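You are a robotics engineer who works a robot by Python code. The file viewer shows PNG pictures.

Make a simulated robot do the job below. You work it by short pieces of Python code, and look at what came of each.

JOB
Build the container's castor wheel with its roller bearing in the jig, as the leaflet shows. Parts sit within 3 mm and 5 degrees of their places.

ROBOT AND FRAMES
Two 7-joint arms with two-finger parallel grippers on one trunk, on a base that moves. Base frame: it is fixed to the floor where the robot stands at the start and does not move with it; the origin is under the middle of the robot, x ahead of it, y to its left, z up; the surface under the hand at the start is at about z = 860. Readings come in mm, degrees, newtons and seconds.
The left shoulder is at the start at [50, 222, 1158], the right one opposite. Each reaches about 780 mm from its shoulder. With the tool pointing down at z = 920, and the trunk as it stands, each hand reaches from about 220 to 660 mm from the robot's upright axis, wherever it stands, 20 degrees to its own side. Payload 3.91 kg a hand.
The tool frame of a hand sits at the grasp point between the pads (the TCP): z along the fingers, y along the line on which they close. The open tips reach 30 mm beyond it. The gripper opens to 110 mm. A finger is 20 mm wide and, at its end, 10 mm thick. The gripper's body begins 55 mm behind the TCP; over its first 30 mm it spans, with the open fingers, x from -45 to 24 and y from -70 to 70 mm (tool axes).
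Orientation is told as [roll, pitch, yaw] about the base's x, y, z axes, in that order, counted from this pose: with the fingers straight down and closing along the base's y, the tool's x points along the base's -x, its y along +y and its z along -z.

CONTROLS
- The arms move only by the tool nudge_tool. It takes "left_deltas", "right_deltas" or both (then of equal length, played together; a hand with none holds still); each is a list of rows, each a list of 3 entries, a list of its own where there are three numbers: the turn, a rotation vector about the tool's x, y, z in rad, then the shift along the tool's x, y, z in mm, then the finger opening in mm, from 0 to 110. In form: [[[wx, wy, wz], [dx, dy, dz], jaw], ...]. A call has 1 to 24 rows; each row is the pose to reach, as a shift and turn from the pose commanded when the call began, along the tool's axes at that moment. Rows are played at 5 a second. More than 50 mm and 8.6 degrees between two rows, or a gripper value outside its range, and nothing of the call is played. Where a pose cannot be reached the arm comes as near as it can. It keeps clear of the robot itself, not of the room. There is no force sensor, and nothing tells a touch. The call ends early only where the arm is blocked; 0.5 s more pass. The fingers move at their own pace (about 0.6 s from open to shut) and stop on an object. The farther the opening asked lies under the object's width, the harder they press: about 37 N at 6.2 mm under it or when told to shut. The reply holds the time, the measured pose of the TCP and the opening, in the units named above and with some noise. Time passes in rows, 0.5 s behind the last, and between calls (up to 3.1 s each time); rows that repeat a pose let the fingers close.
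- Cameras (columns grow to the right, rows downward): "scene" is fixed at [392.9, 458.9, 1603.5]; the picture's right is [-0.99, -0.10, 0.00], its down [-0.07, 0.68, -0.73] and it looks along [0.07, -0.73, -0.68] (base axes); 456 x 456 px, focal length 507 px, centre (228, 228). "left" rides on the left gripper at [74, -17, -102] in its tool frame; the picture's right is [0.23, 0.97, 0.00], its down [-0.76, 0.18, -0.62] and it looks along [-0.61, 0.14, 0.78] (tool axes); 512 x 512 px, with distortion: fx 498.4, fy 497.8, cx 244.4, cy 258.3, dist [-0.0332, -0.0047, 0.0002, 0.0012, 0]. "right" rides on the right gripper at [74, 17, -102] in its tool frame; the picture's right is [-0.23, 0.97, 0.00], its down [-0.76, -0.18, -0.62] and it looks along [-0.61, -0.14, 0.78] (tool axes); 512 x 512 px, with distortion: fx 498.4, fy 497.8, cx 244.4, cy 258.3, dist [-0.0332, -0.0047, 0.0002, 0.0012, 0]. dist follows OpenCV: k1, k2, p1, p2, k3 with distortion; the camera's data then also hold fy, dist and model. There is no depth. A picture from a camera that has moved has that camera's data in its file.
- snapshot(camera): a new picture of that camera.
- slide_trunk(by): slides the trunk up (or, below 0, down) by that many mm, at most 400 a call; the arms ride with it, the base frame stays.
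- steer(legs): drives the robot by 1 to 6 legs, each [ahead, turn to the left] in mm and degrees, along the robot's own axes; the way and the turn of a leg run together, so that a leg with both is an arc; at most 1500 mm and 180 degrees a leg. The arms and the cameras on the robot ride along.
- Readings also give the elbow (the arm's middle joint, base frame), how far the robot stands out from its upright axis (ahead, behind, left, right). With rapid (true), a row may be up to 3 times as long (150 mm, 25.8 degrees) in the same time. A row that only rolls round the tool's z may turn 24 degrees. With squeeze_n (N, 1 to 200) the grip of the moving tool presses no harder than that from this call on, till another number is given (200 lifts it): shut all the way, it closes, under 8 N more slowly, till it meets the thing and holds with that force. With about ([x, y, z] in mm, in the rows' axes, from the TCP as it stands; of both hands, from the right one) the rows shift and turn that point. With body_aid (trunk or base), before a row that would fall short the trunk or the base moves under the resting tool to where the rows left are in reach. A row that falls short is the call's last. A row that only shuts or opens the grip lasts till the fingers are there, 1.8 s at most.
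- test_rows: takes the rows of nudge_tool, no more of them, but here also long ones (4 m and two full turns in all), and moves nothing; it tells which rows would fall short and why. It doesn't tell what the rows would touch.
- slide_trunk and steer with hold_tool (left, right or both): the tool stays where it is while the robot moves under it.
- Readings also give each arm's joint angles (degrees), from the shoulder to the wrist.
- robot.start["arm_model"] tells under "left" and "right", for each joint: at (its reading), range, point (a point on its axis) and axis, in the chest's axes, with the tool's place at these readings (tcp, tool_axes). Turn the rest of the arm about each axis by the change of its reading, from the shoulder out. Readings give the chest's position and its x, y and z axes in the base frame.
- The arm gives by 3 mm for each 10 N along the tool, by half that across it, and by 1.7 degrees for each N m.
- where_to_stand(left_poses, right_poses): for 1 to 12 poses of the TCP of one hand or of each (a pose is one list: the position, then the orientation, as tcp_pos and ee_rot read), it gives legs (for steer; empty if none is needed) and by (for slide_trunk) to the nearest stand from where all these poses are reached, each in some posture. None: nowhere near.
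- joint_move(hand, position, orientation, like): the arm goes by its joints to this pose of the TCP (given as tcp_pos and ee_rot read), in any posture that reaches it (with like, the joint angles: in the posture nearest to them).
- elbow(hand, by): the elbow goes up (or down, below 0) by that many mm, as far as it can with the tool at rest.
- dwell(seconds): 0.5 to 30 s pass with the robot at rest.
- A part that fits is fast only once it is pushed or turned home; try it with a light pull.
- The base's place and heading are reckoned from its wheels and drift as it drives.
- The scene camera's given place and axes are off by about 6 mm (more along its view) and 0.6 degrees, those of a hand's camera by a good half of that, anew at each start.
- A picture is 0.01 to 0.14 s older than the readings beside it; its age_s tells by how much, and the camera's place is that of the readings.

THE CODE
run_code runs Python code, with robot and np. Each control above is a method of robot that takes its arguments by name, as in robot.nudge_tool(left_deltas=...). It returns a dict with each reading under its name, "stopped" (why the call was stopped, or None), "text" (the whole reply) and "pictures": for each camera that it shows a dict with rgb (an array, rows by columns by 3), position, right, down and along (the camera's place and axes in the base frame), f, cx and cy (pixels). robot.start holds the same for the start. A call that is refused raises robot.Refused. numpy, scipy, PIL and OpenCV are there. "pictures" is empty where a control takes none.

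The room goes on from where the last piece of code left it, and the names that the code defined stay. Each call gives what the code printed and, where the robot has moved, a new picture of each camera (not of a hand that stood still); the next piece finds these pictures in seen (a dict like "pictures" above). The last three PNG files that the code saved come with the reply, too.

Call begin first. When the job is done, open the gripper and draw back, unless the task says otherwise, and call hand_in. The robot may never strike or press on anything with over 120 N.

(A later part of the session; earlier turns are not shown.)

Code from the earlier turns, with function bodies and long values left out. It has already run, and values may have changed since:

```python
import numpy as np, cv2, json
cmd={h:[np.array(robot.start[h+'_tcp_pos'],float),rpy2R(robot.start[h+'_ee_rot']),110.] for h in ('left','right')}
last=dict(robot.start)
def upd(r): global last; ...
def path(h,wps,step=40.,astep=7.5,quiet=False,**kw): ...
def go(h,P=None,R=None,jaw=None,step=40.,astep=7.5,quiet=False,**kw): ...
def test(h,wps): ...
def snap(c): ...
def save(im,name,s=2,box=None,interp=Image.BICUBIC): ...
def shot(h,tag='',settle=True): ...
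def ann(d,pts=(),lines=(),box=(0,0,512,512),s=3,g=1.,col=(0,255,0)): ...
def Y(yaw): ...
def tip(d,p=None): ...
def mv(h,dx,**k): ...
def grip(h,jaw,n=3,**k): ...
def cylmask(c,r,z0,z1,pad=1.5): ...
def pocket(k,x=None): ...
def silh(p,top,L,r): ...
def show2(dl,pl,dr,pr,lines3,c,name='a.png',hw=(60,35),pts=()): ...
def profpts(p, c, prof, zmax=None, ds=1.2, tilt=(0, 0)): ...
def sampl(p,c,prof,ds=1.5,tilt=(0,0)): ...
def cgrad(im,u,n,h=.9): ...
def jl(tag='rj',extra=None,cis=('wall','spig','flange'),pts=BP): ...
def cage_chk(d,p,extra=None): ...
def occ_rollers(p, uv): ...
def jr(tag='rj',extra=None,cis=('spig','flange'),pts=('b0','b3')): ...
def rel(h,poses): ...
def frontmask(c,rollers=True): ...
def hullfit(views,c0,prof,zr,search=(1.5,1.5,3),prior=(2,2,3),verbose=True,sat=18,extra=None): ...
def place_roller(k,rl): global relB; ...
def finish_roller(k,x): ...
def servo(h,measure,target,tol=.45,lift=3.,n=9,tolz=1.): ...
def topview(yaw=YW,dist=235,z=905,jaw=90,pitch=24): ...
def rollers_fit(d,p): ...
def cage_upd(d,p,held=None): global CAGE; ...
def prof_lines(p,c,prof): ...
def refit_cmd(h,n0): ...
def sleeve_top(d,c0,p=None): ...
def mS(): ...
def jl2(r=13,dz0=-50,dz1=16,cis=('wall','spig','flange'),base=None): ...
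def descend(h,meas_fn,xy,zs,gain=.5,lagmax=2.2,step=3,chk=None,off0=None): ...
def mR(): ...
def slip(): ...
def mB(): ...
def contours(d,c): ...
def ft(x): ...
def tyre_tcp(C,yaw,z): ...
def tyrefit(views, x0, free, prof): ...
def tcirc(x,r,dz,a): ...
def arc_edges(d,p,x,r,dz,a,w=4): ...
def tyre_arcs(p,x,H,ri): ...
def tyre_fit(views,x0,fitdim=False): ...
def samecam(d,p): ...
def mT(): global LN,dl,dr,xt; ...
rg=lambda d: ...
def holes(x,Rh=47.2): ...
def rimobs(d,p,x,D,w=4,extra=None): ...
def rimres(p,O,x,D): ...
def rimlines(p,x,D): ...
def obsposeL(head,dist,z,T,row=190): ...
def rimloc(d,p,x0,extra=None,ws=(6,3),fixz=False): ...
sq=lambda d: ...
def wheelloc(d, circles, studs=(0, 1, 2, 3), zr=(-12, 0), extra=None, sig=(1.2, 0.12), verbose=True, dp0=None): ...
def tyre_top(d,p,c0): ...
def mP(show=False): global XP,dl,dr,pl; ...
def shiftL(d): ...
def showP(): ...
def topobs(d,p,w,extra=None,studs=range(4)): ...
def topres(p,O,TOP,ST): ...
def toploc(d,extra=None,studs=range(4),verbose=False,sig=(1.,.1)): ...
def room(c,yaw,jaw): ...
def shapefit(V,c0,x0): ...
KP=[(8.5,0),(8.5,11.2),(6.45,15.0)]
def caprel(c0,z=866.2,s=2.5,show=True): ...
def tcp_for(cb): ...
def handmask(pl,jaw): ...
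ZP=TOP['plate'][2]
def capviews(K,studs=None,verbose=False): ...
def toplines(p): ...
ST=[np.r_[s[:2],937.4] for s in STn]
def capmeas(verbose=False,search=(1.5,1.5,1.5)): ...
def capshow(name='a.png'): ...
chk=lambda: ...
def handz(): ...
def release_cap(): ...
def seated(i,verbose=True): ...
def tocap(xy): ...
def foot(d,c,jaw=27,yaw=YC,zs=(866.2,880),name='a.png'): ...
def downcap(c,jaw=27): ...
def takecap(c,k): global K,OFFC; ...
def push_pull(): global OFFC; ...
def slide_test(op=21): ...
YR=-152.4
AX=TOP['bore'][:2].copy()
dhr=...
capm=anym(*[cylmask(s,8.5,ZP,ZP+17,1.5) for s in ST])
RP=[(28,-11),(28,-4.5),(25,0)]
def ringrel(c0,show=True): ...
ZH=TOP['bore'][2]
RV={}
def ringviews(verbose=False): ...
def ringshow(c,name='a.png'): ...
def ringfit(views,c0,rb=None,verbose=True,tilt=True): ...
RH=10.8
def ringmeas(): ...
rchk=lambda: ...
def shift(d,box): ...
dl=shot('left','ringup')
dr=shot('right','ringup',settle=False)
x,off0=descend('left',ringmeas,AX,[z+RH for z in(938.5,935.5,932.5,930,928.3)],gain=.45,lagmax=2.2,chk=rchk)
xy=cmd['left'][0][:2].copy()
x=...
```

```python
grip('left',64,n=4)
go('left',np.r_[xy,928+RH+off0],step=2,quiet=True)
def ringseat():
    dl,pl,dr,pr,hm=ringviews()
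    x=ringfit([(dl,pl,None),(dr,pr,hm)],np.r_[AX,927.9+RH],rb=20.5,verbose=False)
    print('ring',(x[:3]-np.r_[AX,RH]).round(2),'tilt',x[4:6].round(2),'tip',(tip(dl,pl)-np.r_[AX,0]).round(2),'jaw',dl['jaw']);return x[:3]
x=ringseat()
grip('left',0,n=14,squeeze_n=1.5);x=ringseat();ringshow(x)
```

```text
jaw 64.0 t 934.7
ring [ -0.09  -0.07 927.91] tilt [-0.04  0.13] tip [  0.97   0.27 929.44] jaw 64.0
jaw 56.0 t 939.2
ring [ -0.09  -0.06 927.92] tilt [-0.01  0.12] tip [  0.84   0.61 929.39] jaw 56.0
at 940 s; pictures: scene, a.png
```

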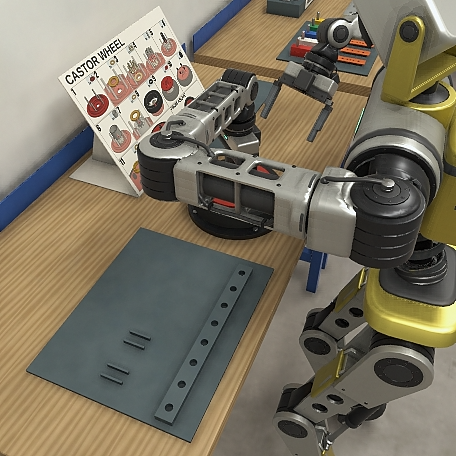

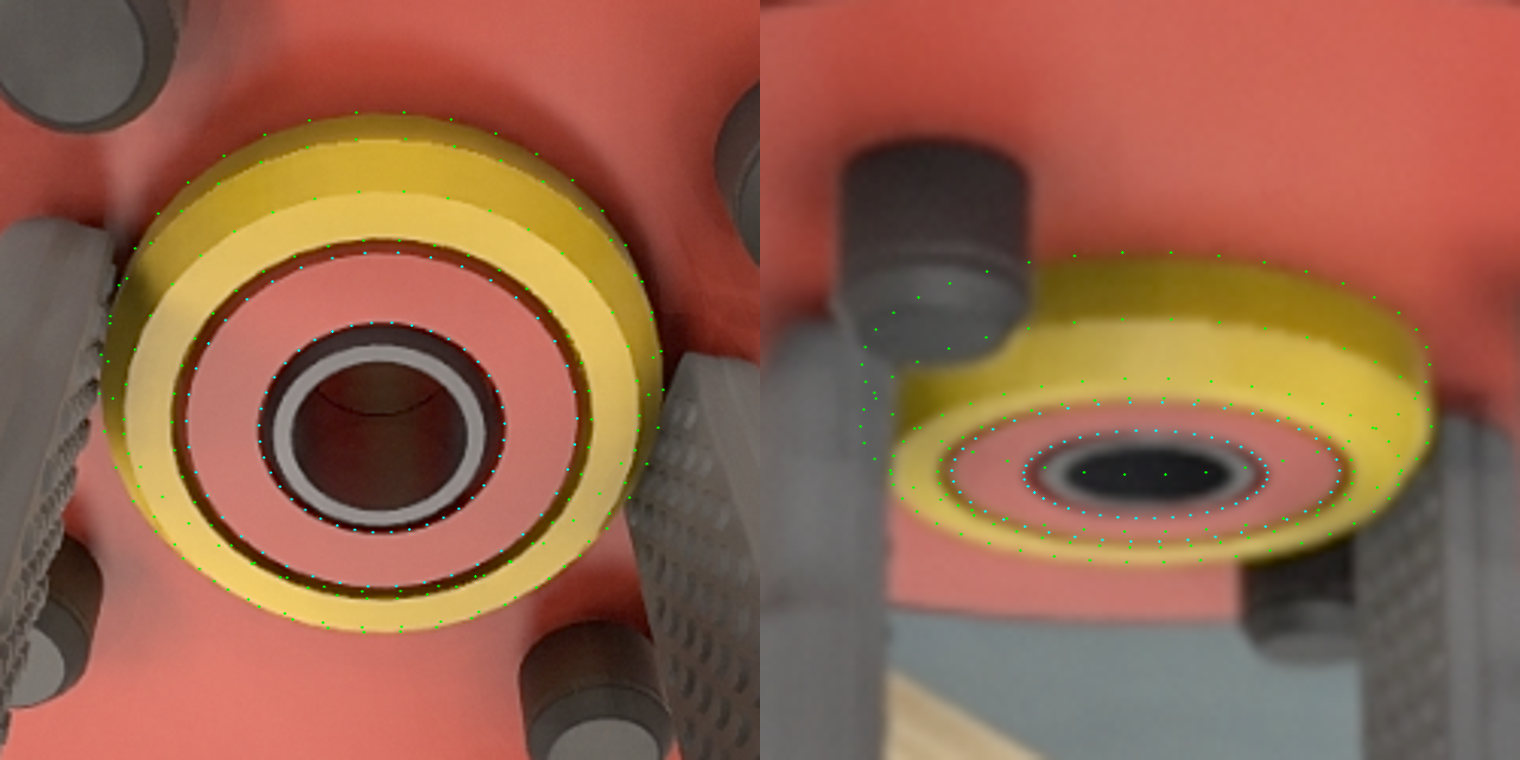

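```python
for k in range(3):
    mv('left',[0,0,1.1],quiet=True);x=ringseat()
ringshow(x)
```

```text
ring [ -0.08  -0.07 927.94] tilt [0.01 0.13] tip [  0.85   0.61 929.43] jaw 56.0
ring [ -0.08  -0.06 927.91] tilt [-0.02  0.13] tip [  0.85   0.61 929.45] jaw 56.0
ring [ -0.03  -0.01 927.88] tilt [-0.03  0.16] tip [  1.08   0.74 934.15] jaw 55.0
at 944 s; pictures: scene, left, a.png
```

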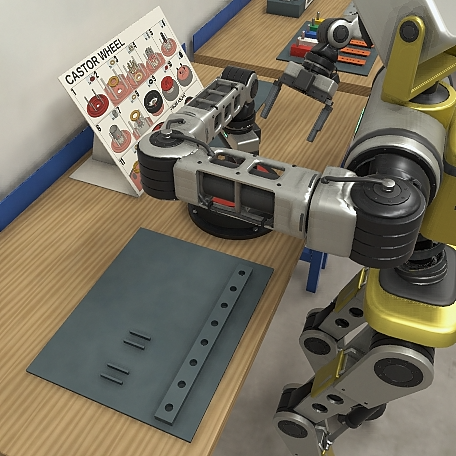

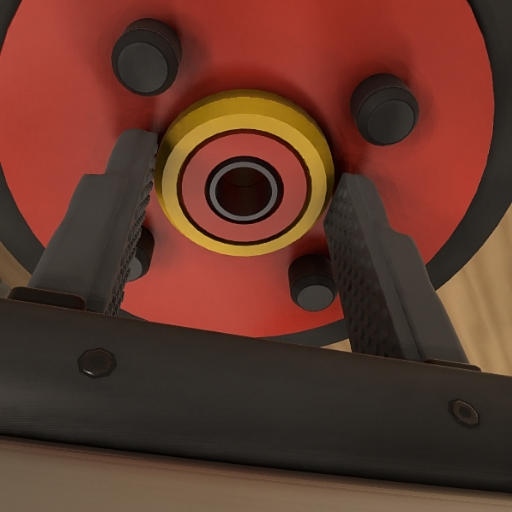

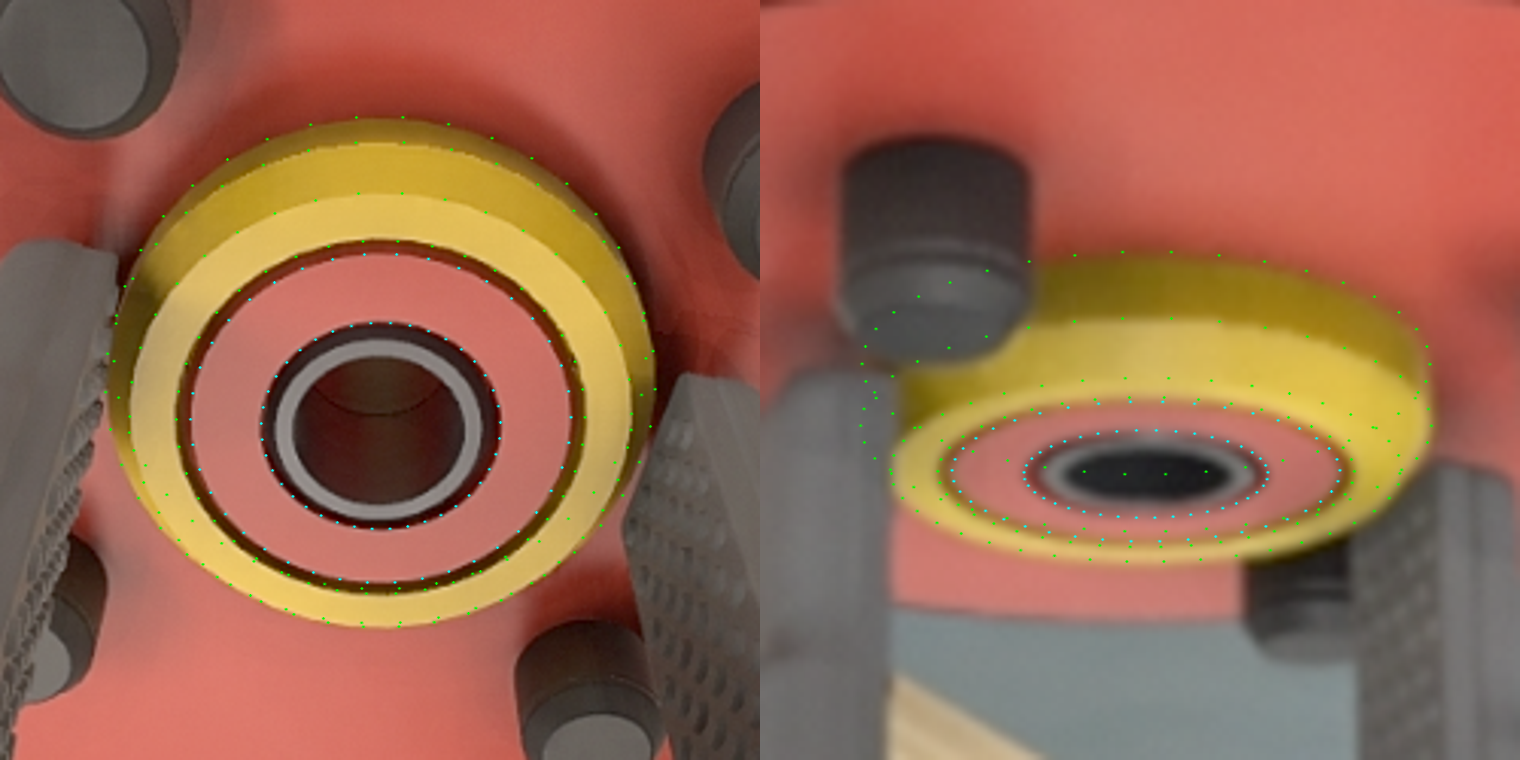

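```python
grip('left',68,n=8,squeeze_n=20)
ydir=Y(YR)[:,1]
go('left',np.r_[xy+3*ydir[:2],928.3+RH+off0],step=2,quiet=True);x=ringseat()
grip('left',0,n=12,squeeze_n=2);x=ringseat();robot.dwell(seconds=1);x=ringseat();ringshow(x)
```

```text
jaw 67.7 t 946.0
ring [ -0.08  -0.04 927.91] tilt [-0.03  0.15] tip [  2.14  -2.23 929.39] jaw 67.7
jaw 56.6 t 954.9
ring [ -0.06  -0.04 927.93] tilt [-0.01  0.08] tip [  1.     0.1  929.08] jaw 56.6
ring [ -0.06  -0.04 927.93] tilt [0.   0.07] tip [  1.     0.11 929.09] jaw 56.6
at 959 s; pictures: scene, left, a.png
```

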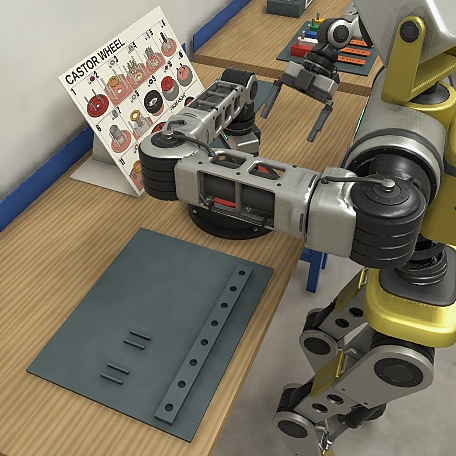

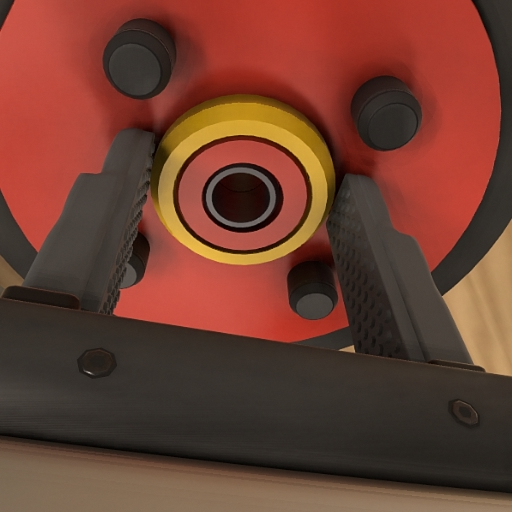

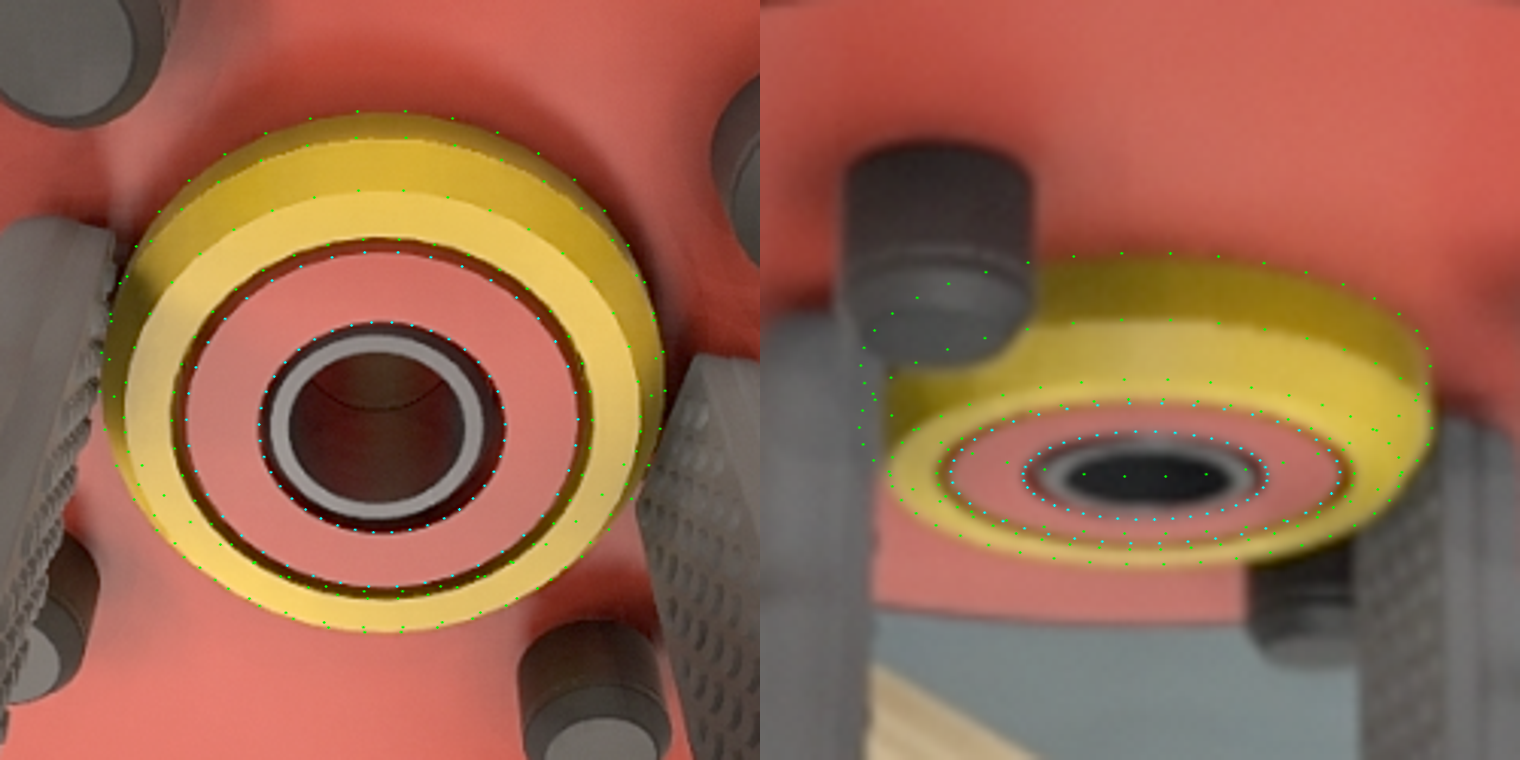

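```python
grip('left',70,n=8,squeeze_n=20);x=ringseat()
go('left',np.r_[xy,985],step=4,quiet=True);x=ringseat()
go('left',np.r_[xy,1030],jaw=100,step=12,quiet=True)
F=[]
for dx in ([15,8,0],[30,16,10]):
    go('left',np.r_[xy,1030]+dx,step=15,quiet=True);F.append(shot('left','final'))
dr=shot('right','final',settle=False)
save(np.hstack([F[0]['rgb'],dr['rgb']]),'a.png',1.5)
```

```text
jaw 69.7 t 962.8
ring [ -0.07  -0.04 927.94] tilt [-0.02  0.13] tip [  2.23  -1.54 929.23] jaw 69.7
ring [  0.04   0.04 927.84] tilt [-0.09  0.24] tip [  0.63   1.41 956.09] jaw 69.7
at 970 s; pictures: scene, left, a.png
```

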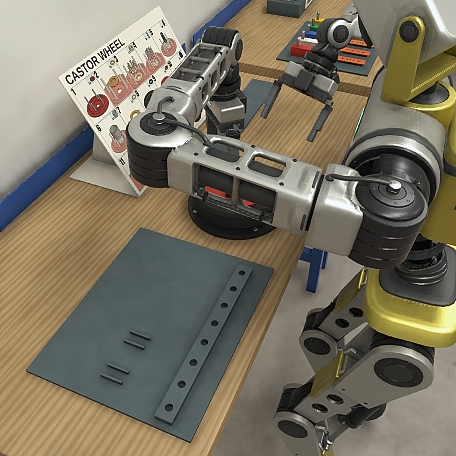

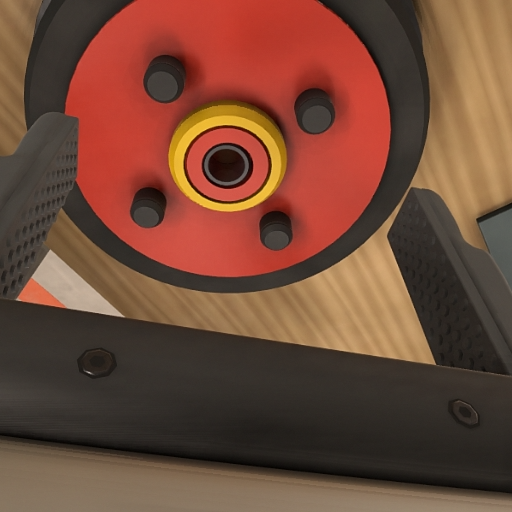

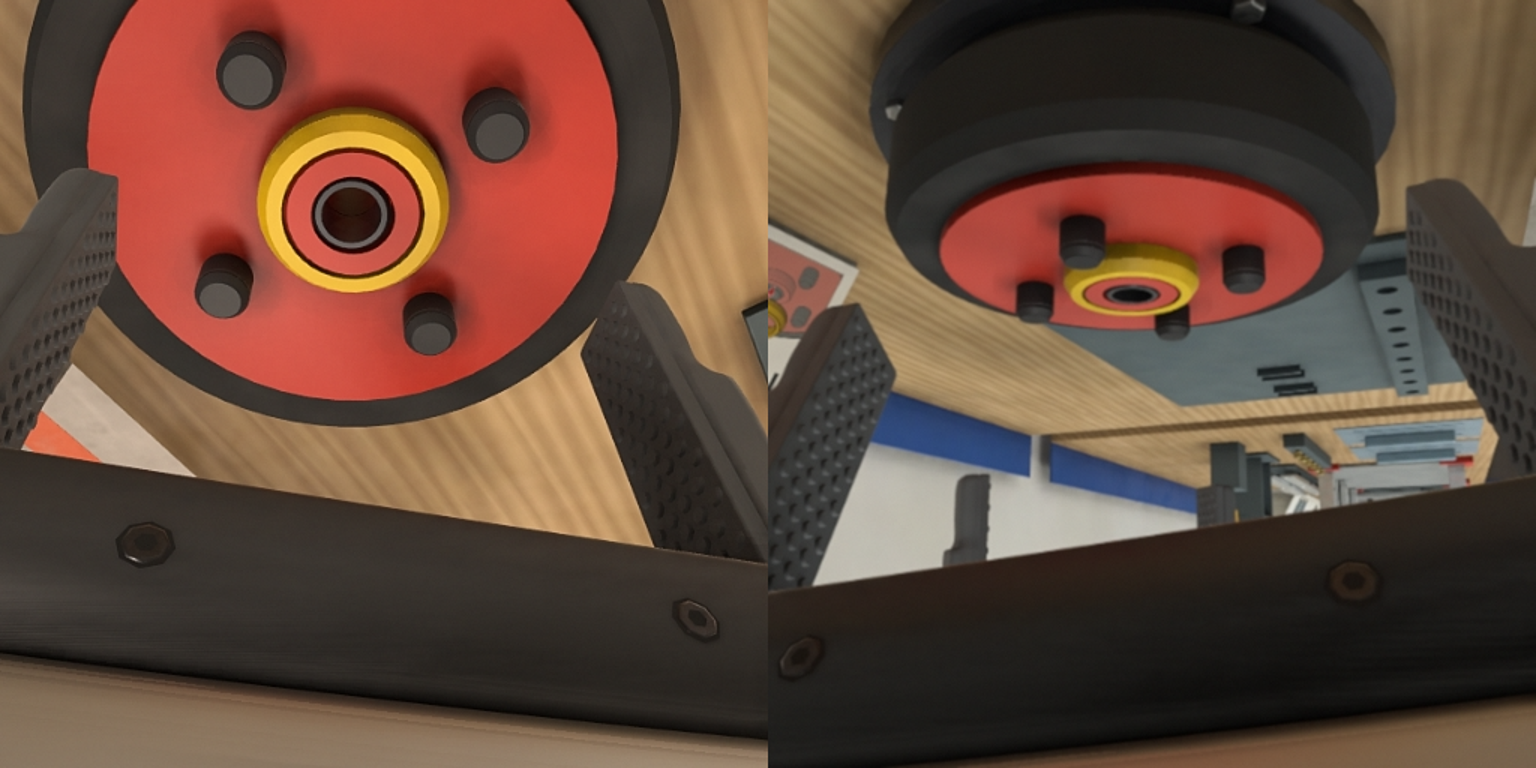

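```python
VF=[(d,toploc(d,extra=capm,studs=())) for d in F]
pr=toploc(dr,extra=capm,studs=());VF.append((dr,pr))
rm=cylmask(AX,28,ZP,ZP+11,1.)
C=[]
for i in range(4):
    def ex(p,u):
        front=np.linalg.norm(AX-p['position'][:2])<np.linalg.norm(ST[i][:2]-p['position'][:2])
        return rm(p,u) if front else np.zeros(len(u),bool)
    c=hullfit(VF,np.r_[ST[i][:2],ZP+.5],KP,(0,20),search=(1.5,1.5,2),prior=(3,3,5),extra=ex,verbose=False);C.append(c)
C=np.array(C);print('caps above plate',(C[:,2]-ZP).round(2),'cap centre - hub',(C[:,:2].mean(0)-AX).round(2),'radii',np.linalg.norm(C[:,:2]-C[:,:2].mean(0),axis=1).round(2))
print('cap moves less mean',((C[:,:2]-np.array(ST)[:,:2])-(C[:,:2]-np.array(ST)[:,:2]).mean(0)).round(2))
x=ringfit([(d,p,None) for d,p in VF],np.r_[AX,927.9+RH],rb=20.5);print('ring',(x[:3]-np.r_[AX,ZP+RH]).round(2))
ref=cv2.cvtColor(dhr['rgb'],cv2.COLOR_RGB2GRAY).astype(np.float32)
for nm,b in dict(jigL=(68,55,98,90),jigR=(300,2,340,24),tyre=(130,70,350,100),plate=(130,100,350,135),cap3=(190,140,228,162),cap0=(300,160,336,198),cap2=(162,184,192,212),cap1=(256,214,284,230)).items(): print(nm,shift(dr,b))
save(np.vstack([ann(dhr,box=(70,0,430,240),s=3,g=.75),ann(dr,box=(70,0,430,240),s=3,g=.75)]),'a.png',1)
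d,p=VF[0];save(ann(d,[],[np.vstack([sampl(p,c,KP,3)[0] for c in C]),np.vstack(prof_lines(p,x[:3],RP))],box=(50,0,430,290),s=3.5,g=.8),'b.png',1)
```

```text
caps above plate [0.83 0.44 0.69 0.69] cap centre - hub [-0.76  0.42] radii [46.86 46.92 46.91 46.94]
cap moves less mean [[ 0.1  -0.15]
 [-0.29 -0.07]
 [ 0.03  0.14]
 [ 0.16  0.09]]
  ringfit [ 458.62 -392.2   938.68   20.49   -0.05    0.15   10.15   27.95] [('b', 38), ('b', 31), ('t', 16), ('o', 26), ('b', 38), ('b', 31), ('t', 16), ('o', 24), ('b', 38), ('b', 31), ('t', 16), ('o', 24)] 0.28
ring [-0.04 -0.01  0.41]
jigL [-0.04  0.11]
jigR [-0.12 -0.05]
tyre [ 0.04 -0.65]
plate [-0.95  0.14]
cap3 [ 0.27 -0.48]
cap0 [ 0.49 -0.48]
cap2 [ 0.45 -1.03]
cap1 [ 0.34 -0.56]
at 970 s; pictures: a.png, b.png
```

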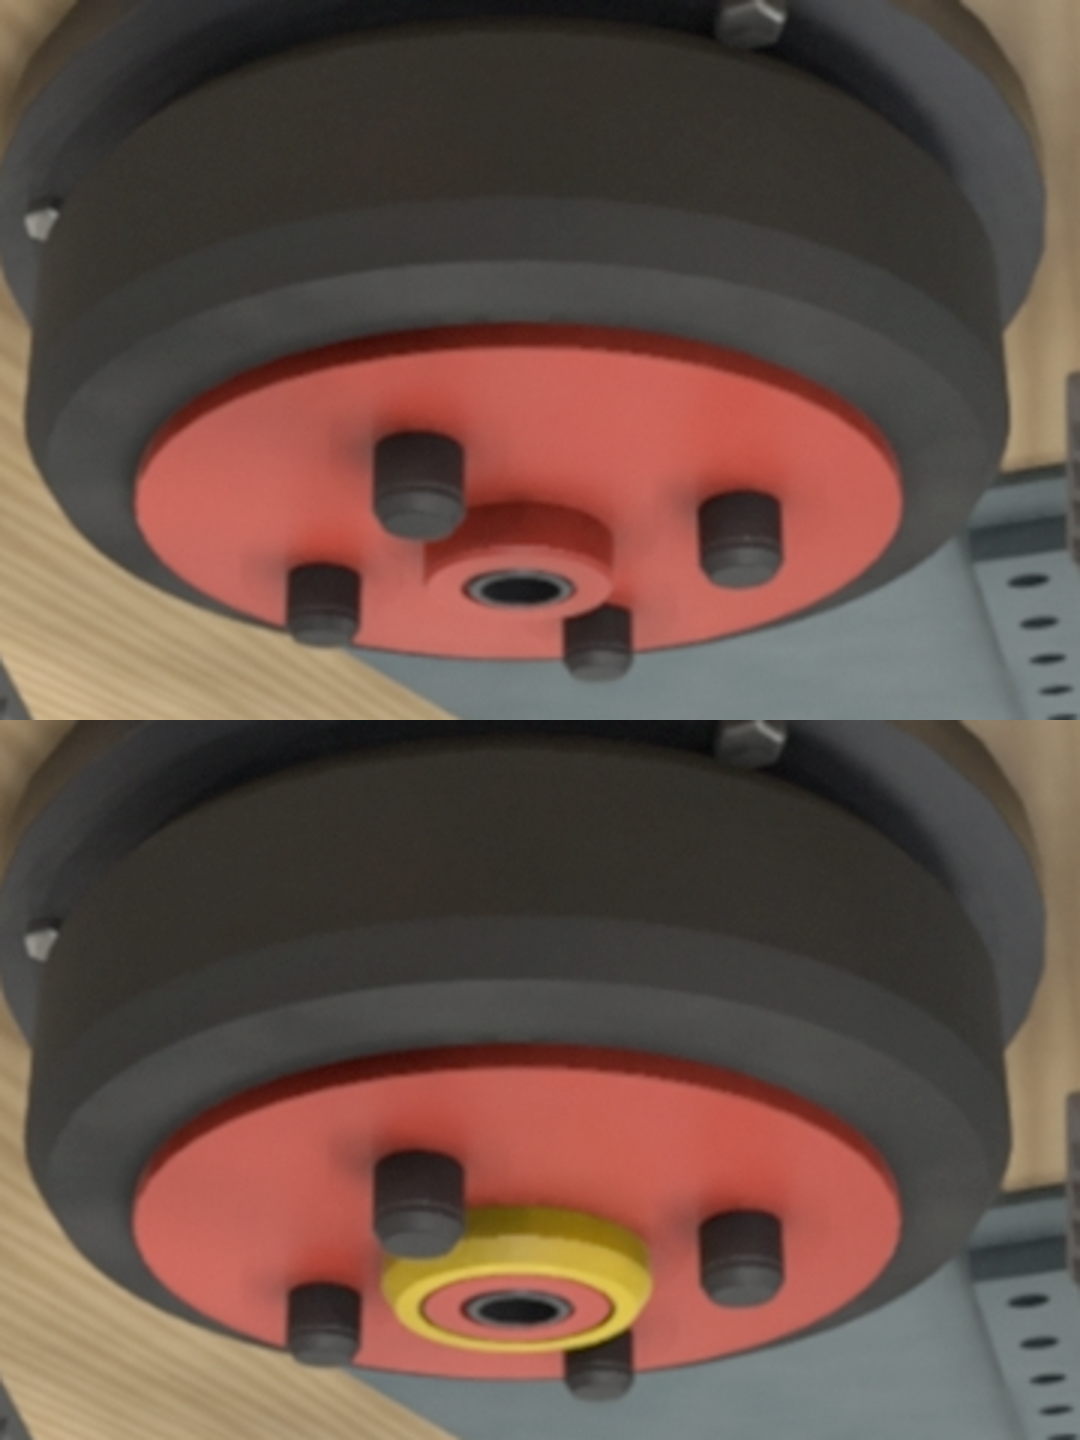

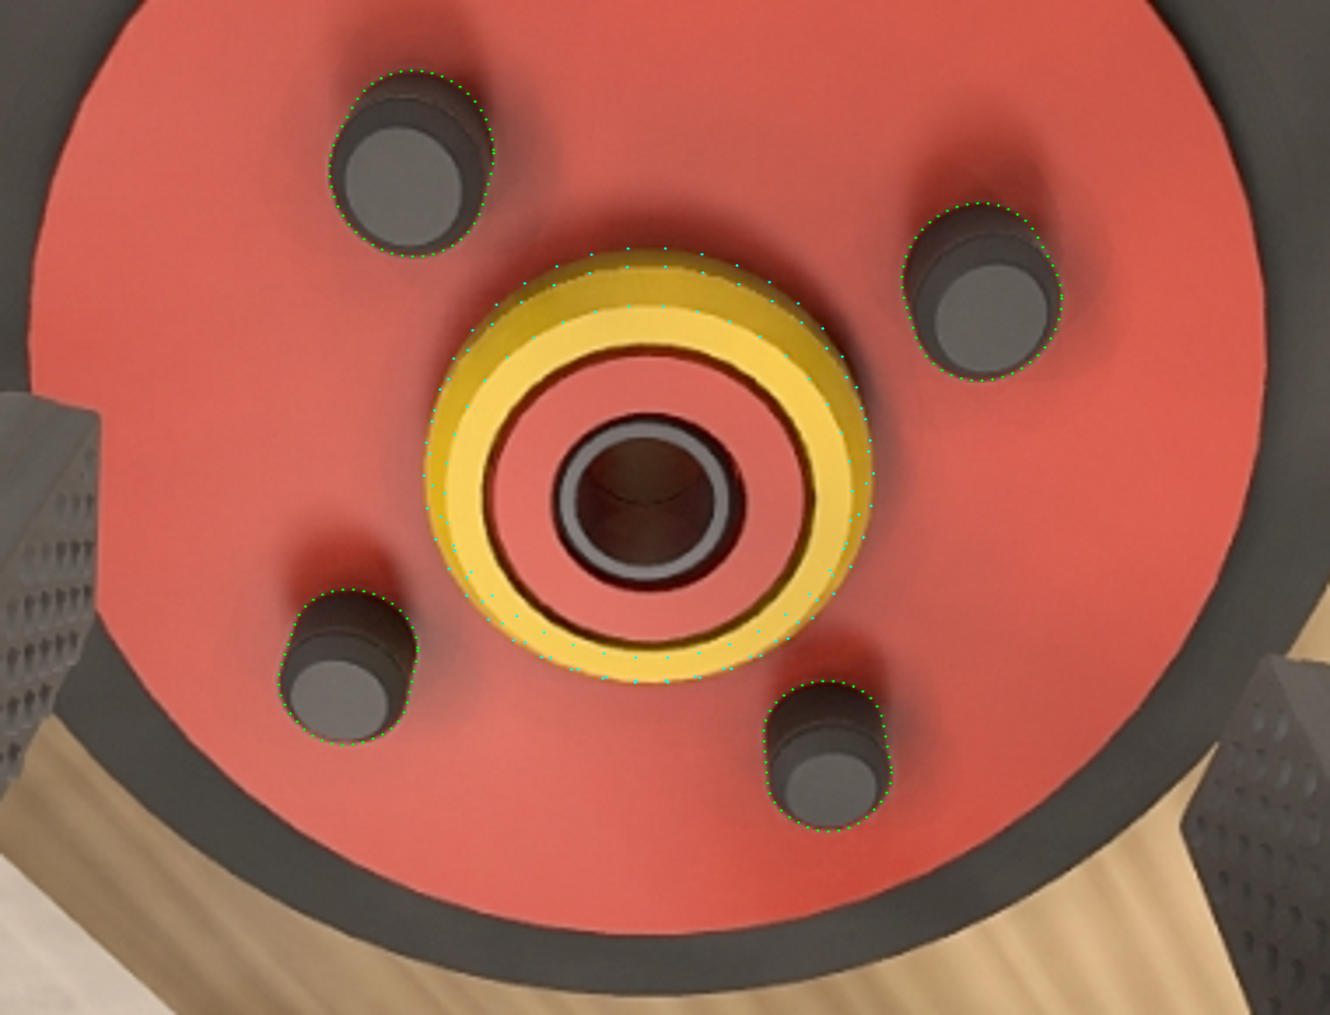

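```python
wl=[(np.array([500,-300,1060.]),Y(-130),100,25),(np.array([500,-110,1060.]),Y(-90),100,25)]
r=test('left',wl)
if 'every' in r['text']: path('left',wl)
wr=[(cmd['right'][0]+np.array([-20,-25,55.]),None,110,15)]
r=test('right',wr)
if 'every' in r['text']: path('right',wr)
upd(robot.dwell(seconds=2))
s=snap('scene');dr=shot('right','end')
save(np.hstack([ann(s,box=(0,0,456,456),s=800/456)[:800,:800],ann(dr,box=(0,0,512,512),s=800/512)[:800,:800]]),'a.png',1)
print(last['left_gripper_width'],last['right_gripper_width'])
```

```text
every row is in reach
left pos [ 498.9 -110.5 1058.3] rot [  0.3   0.  -90. ] jaw 99.9 | err [-1.1 -0.5 -1.7] [ 0.  -0.3 -0. ] t 972.4
every row is in reach
right pos [ 330.4 -545.1 1070.2] rot [ -9.9 -36.2  66.5] jaw 109.5 | err [-0.67 -0.01 -0.14] [-0.12  0.12  0.16] t 973.8
99.9 109.5
at 976 s; pictures: scene, right, left, a.png
```

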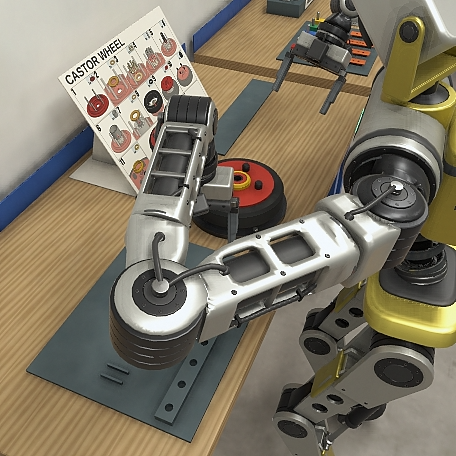

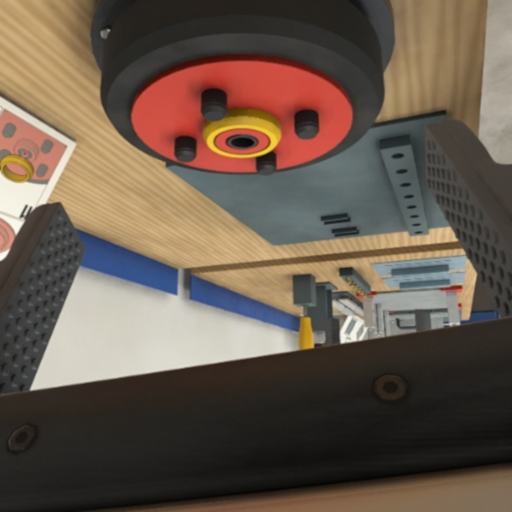

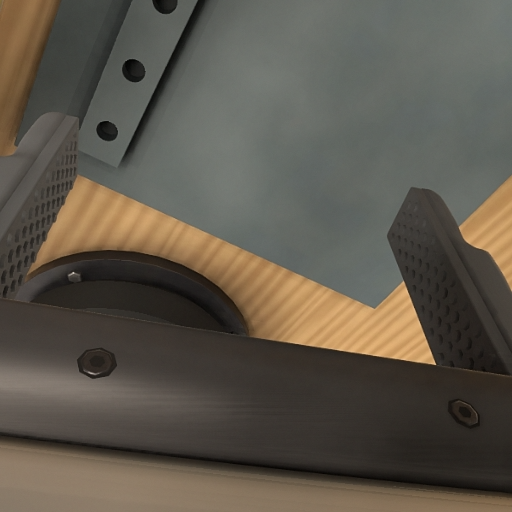

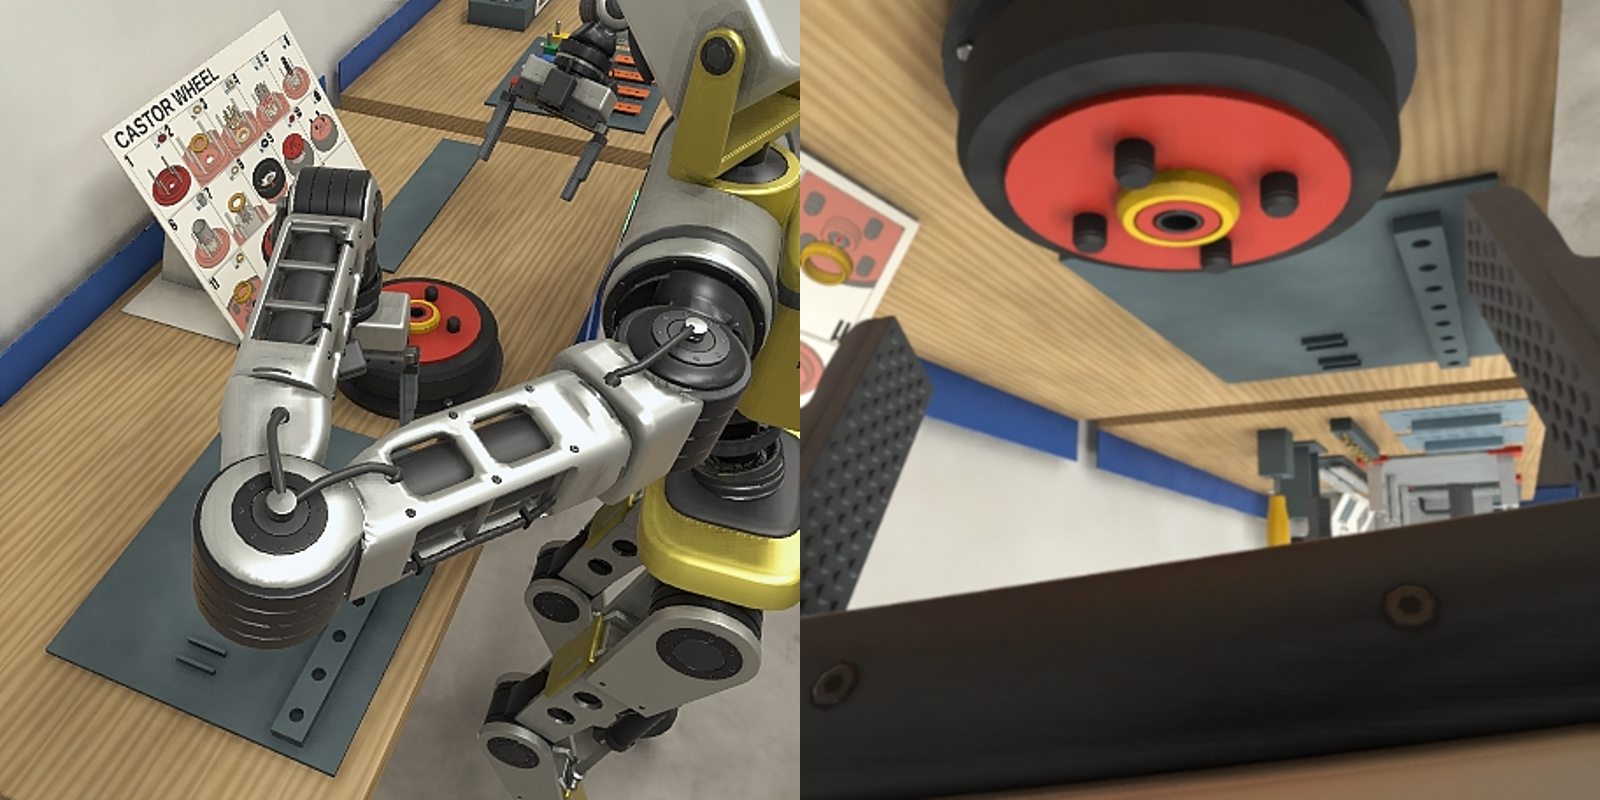

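Request:
hand_in()

```text
Handed in.
```

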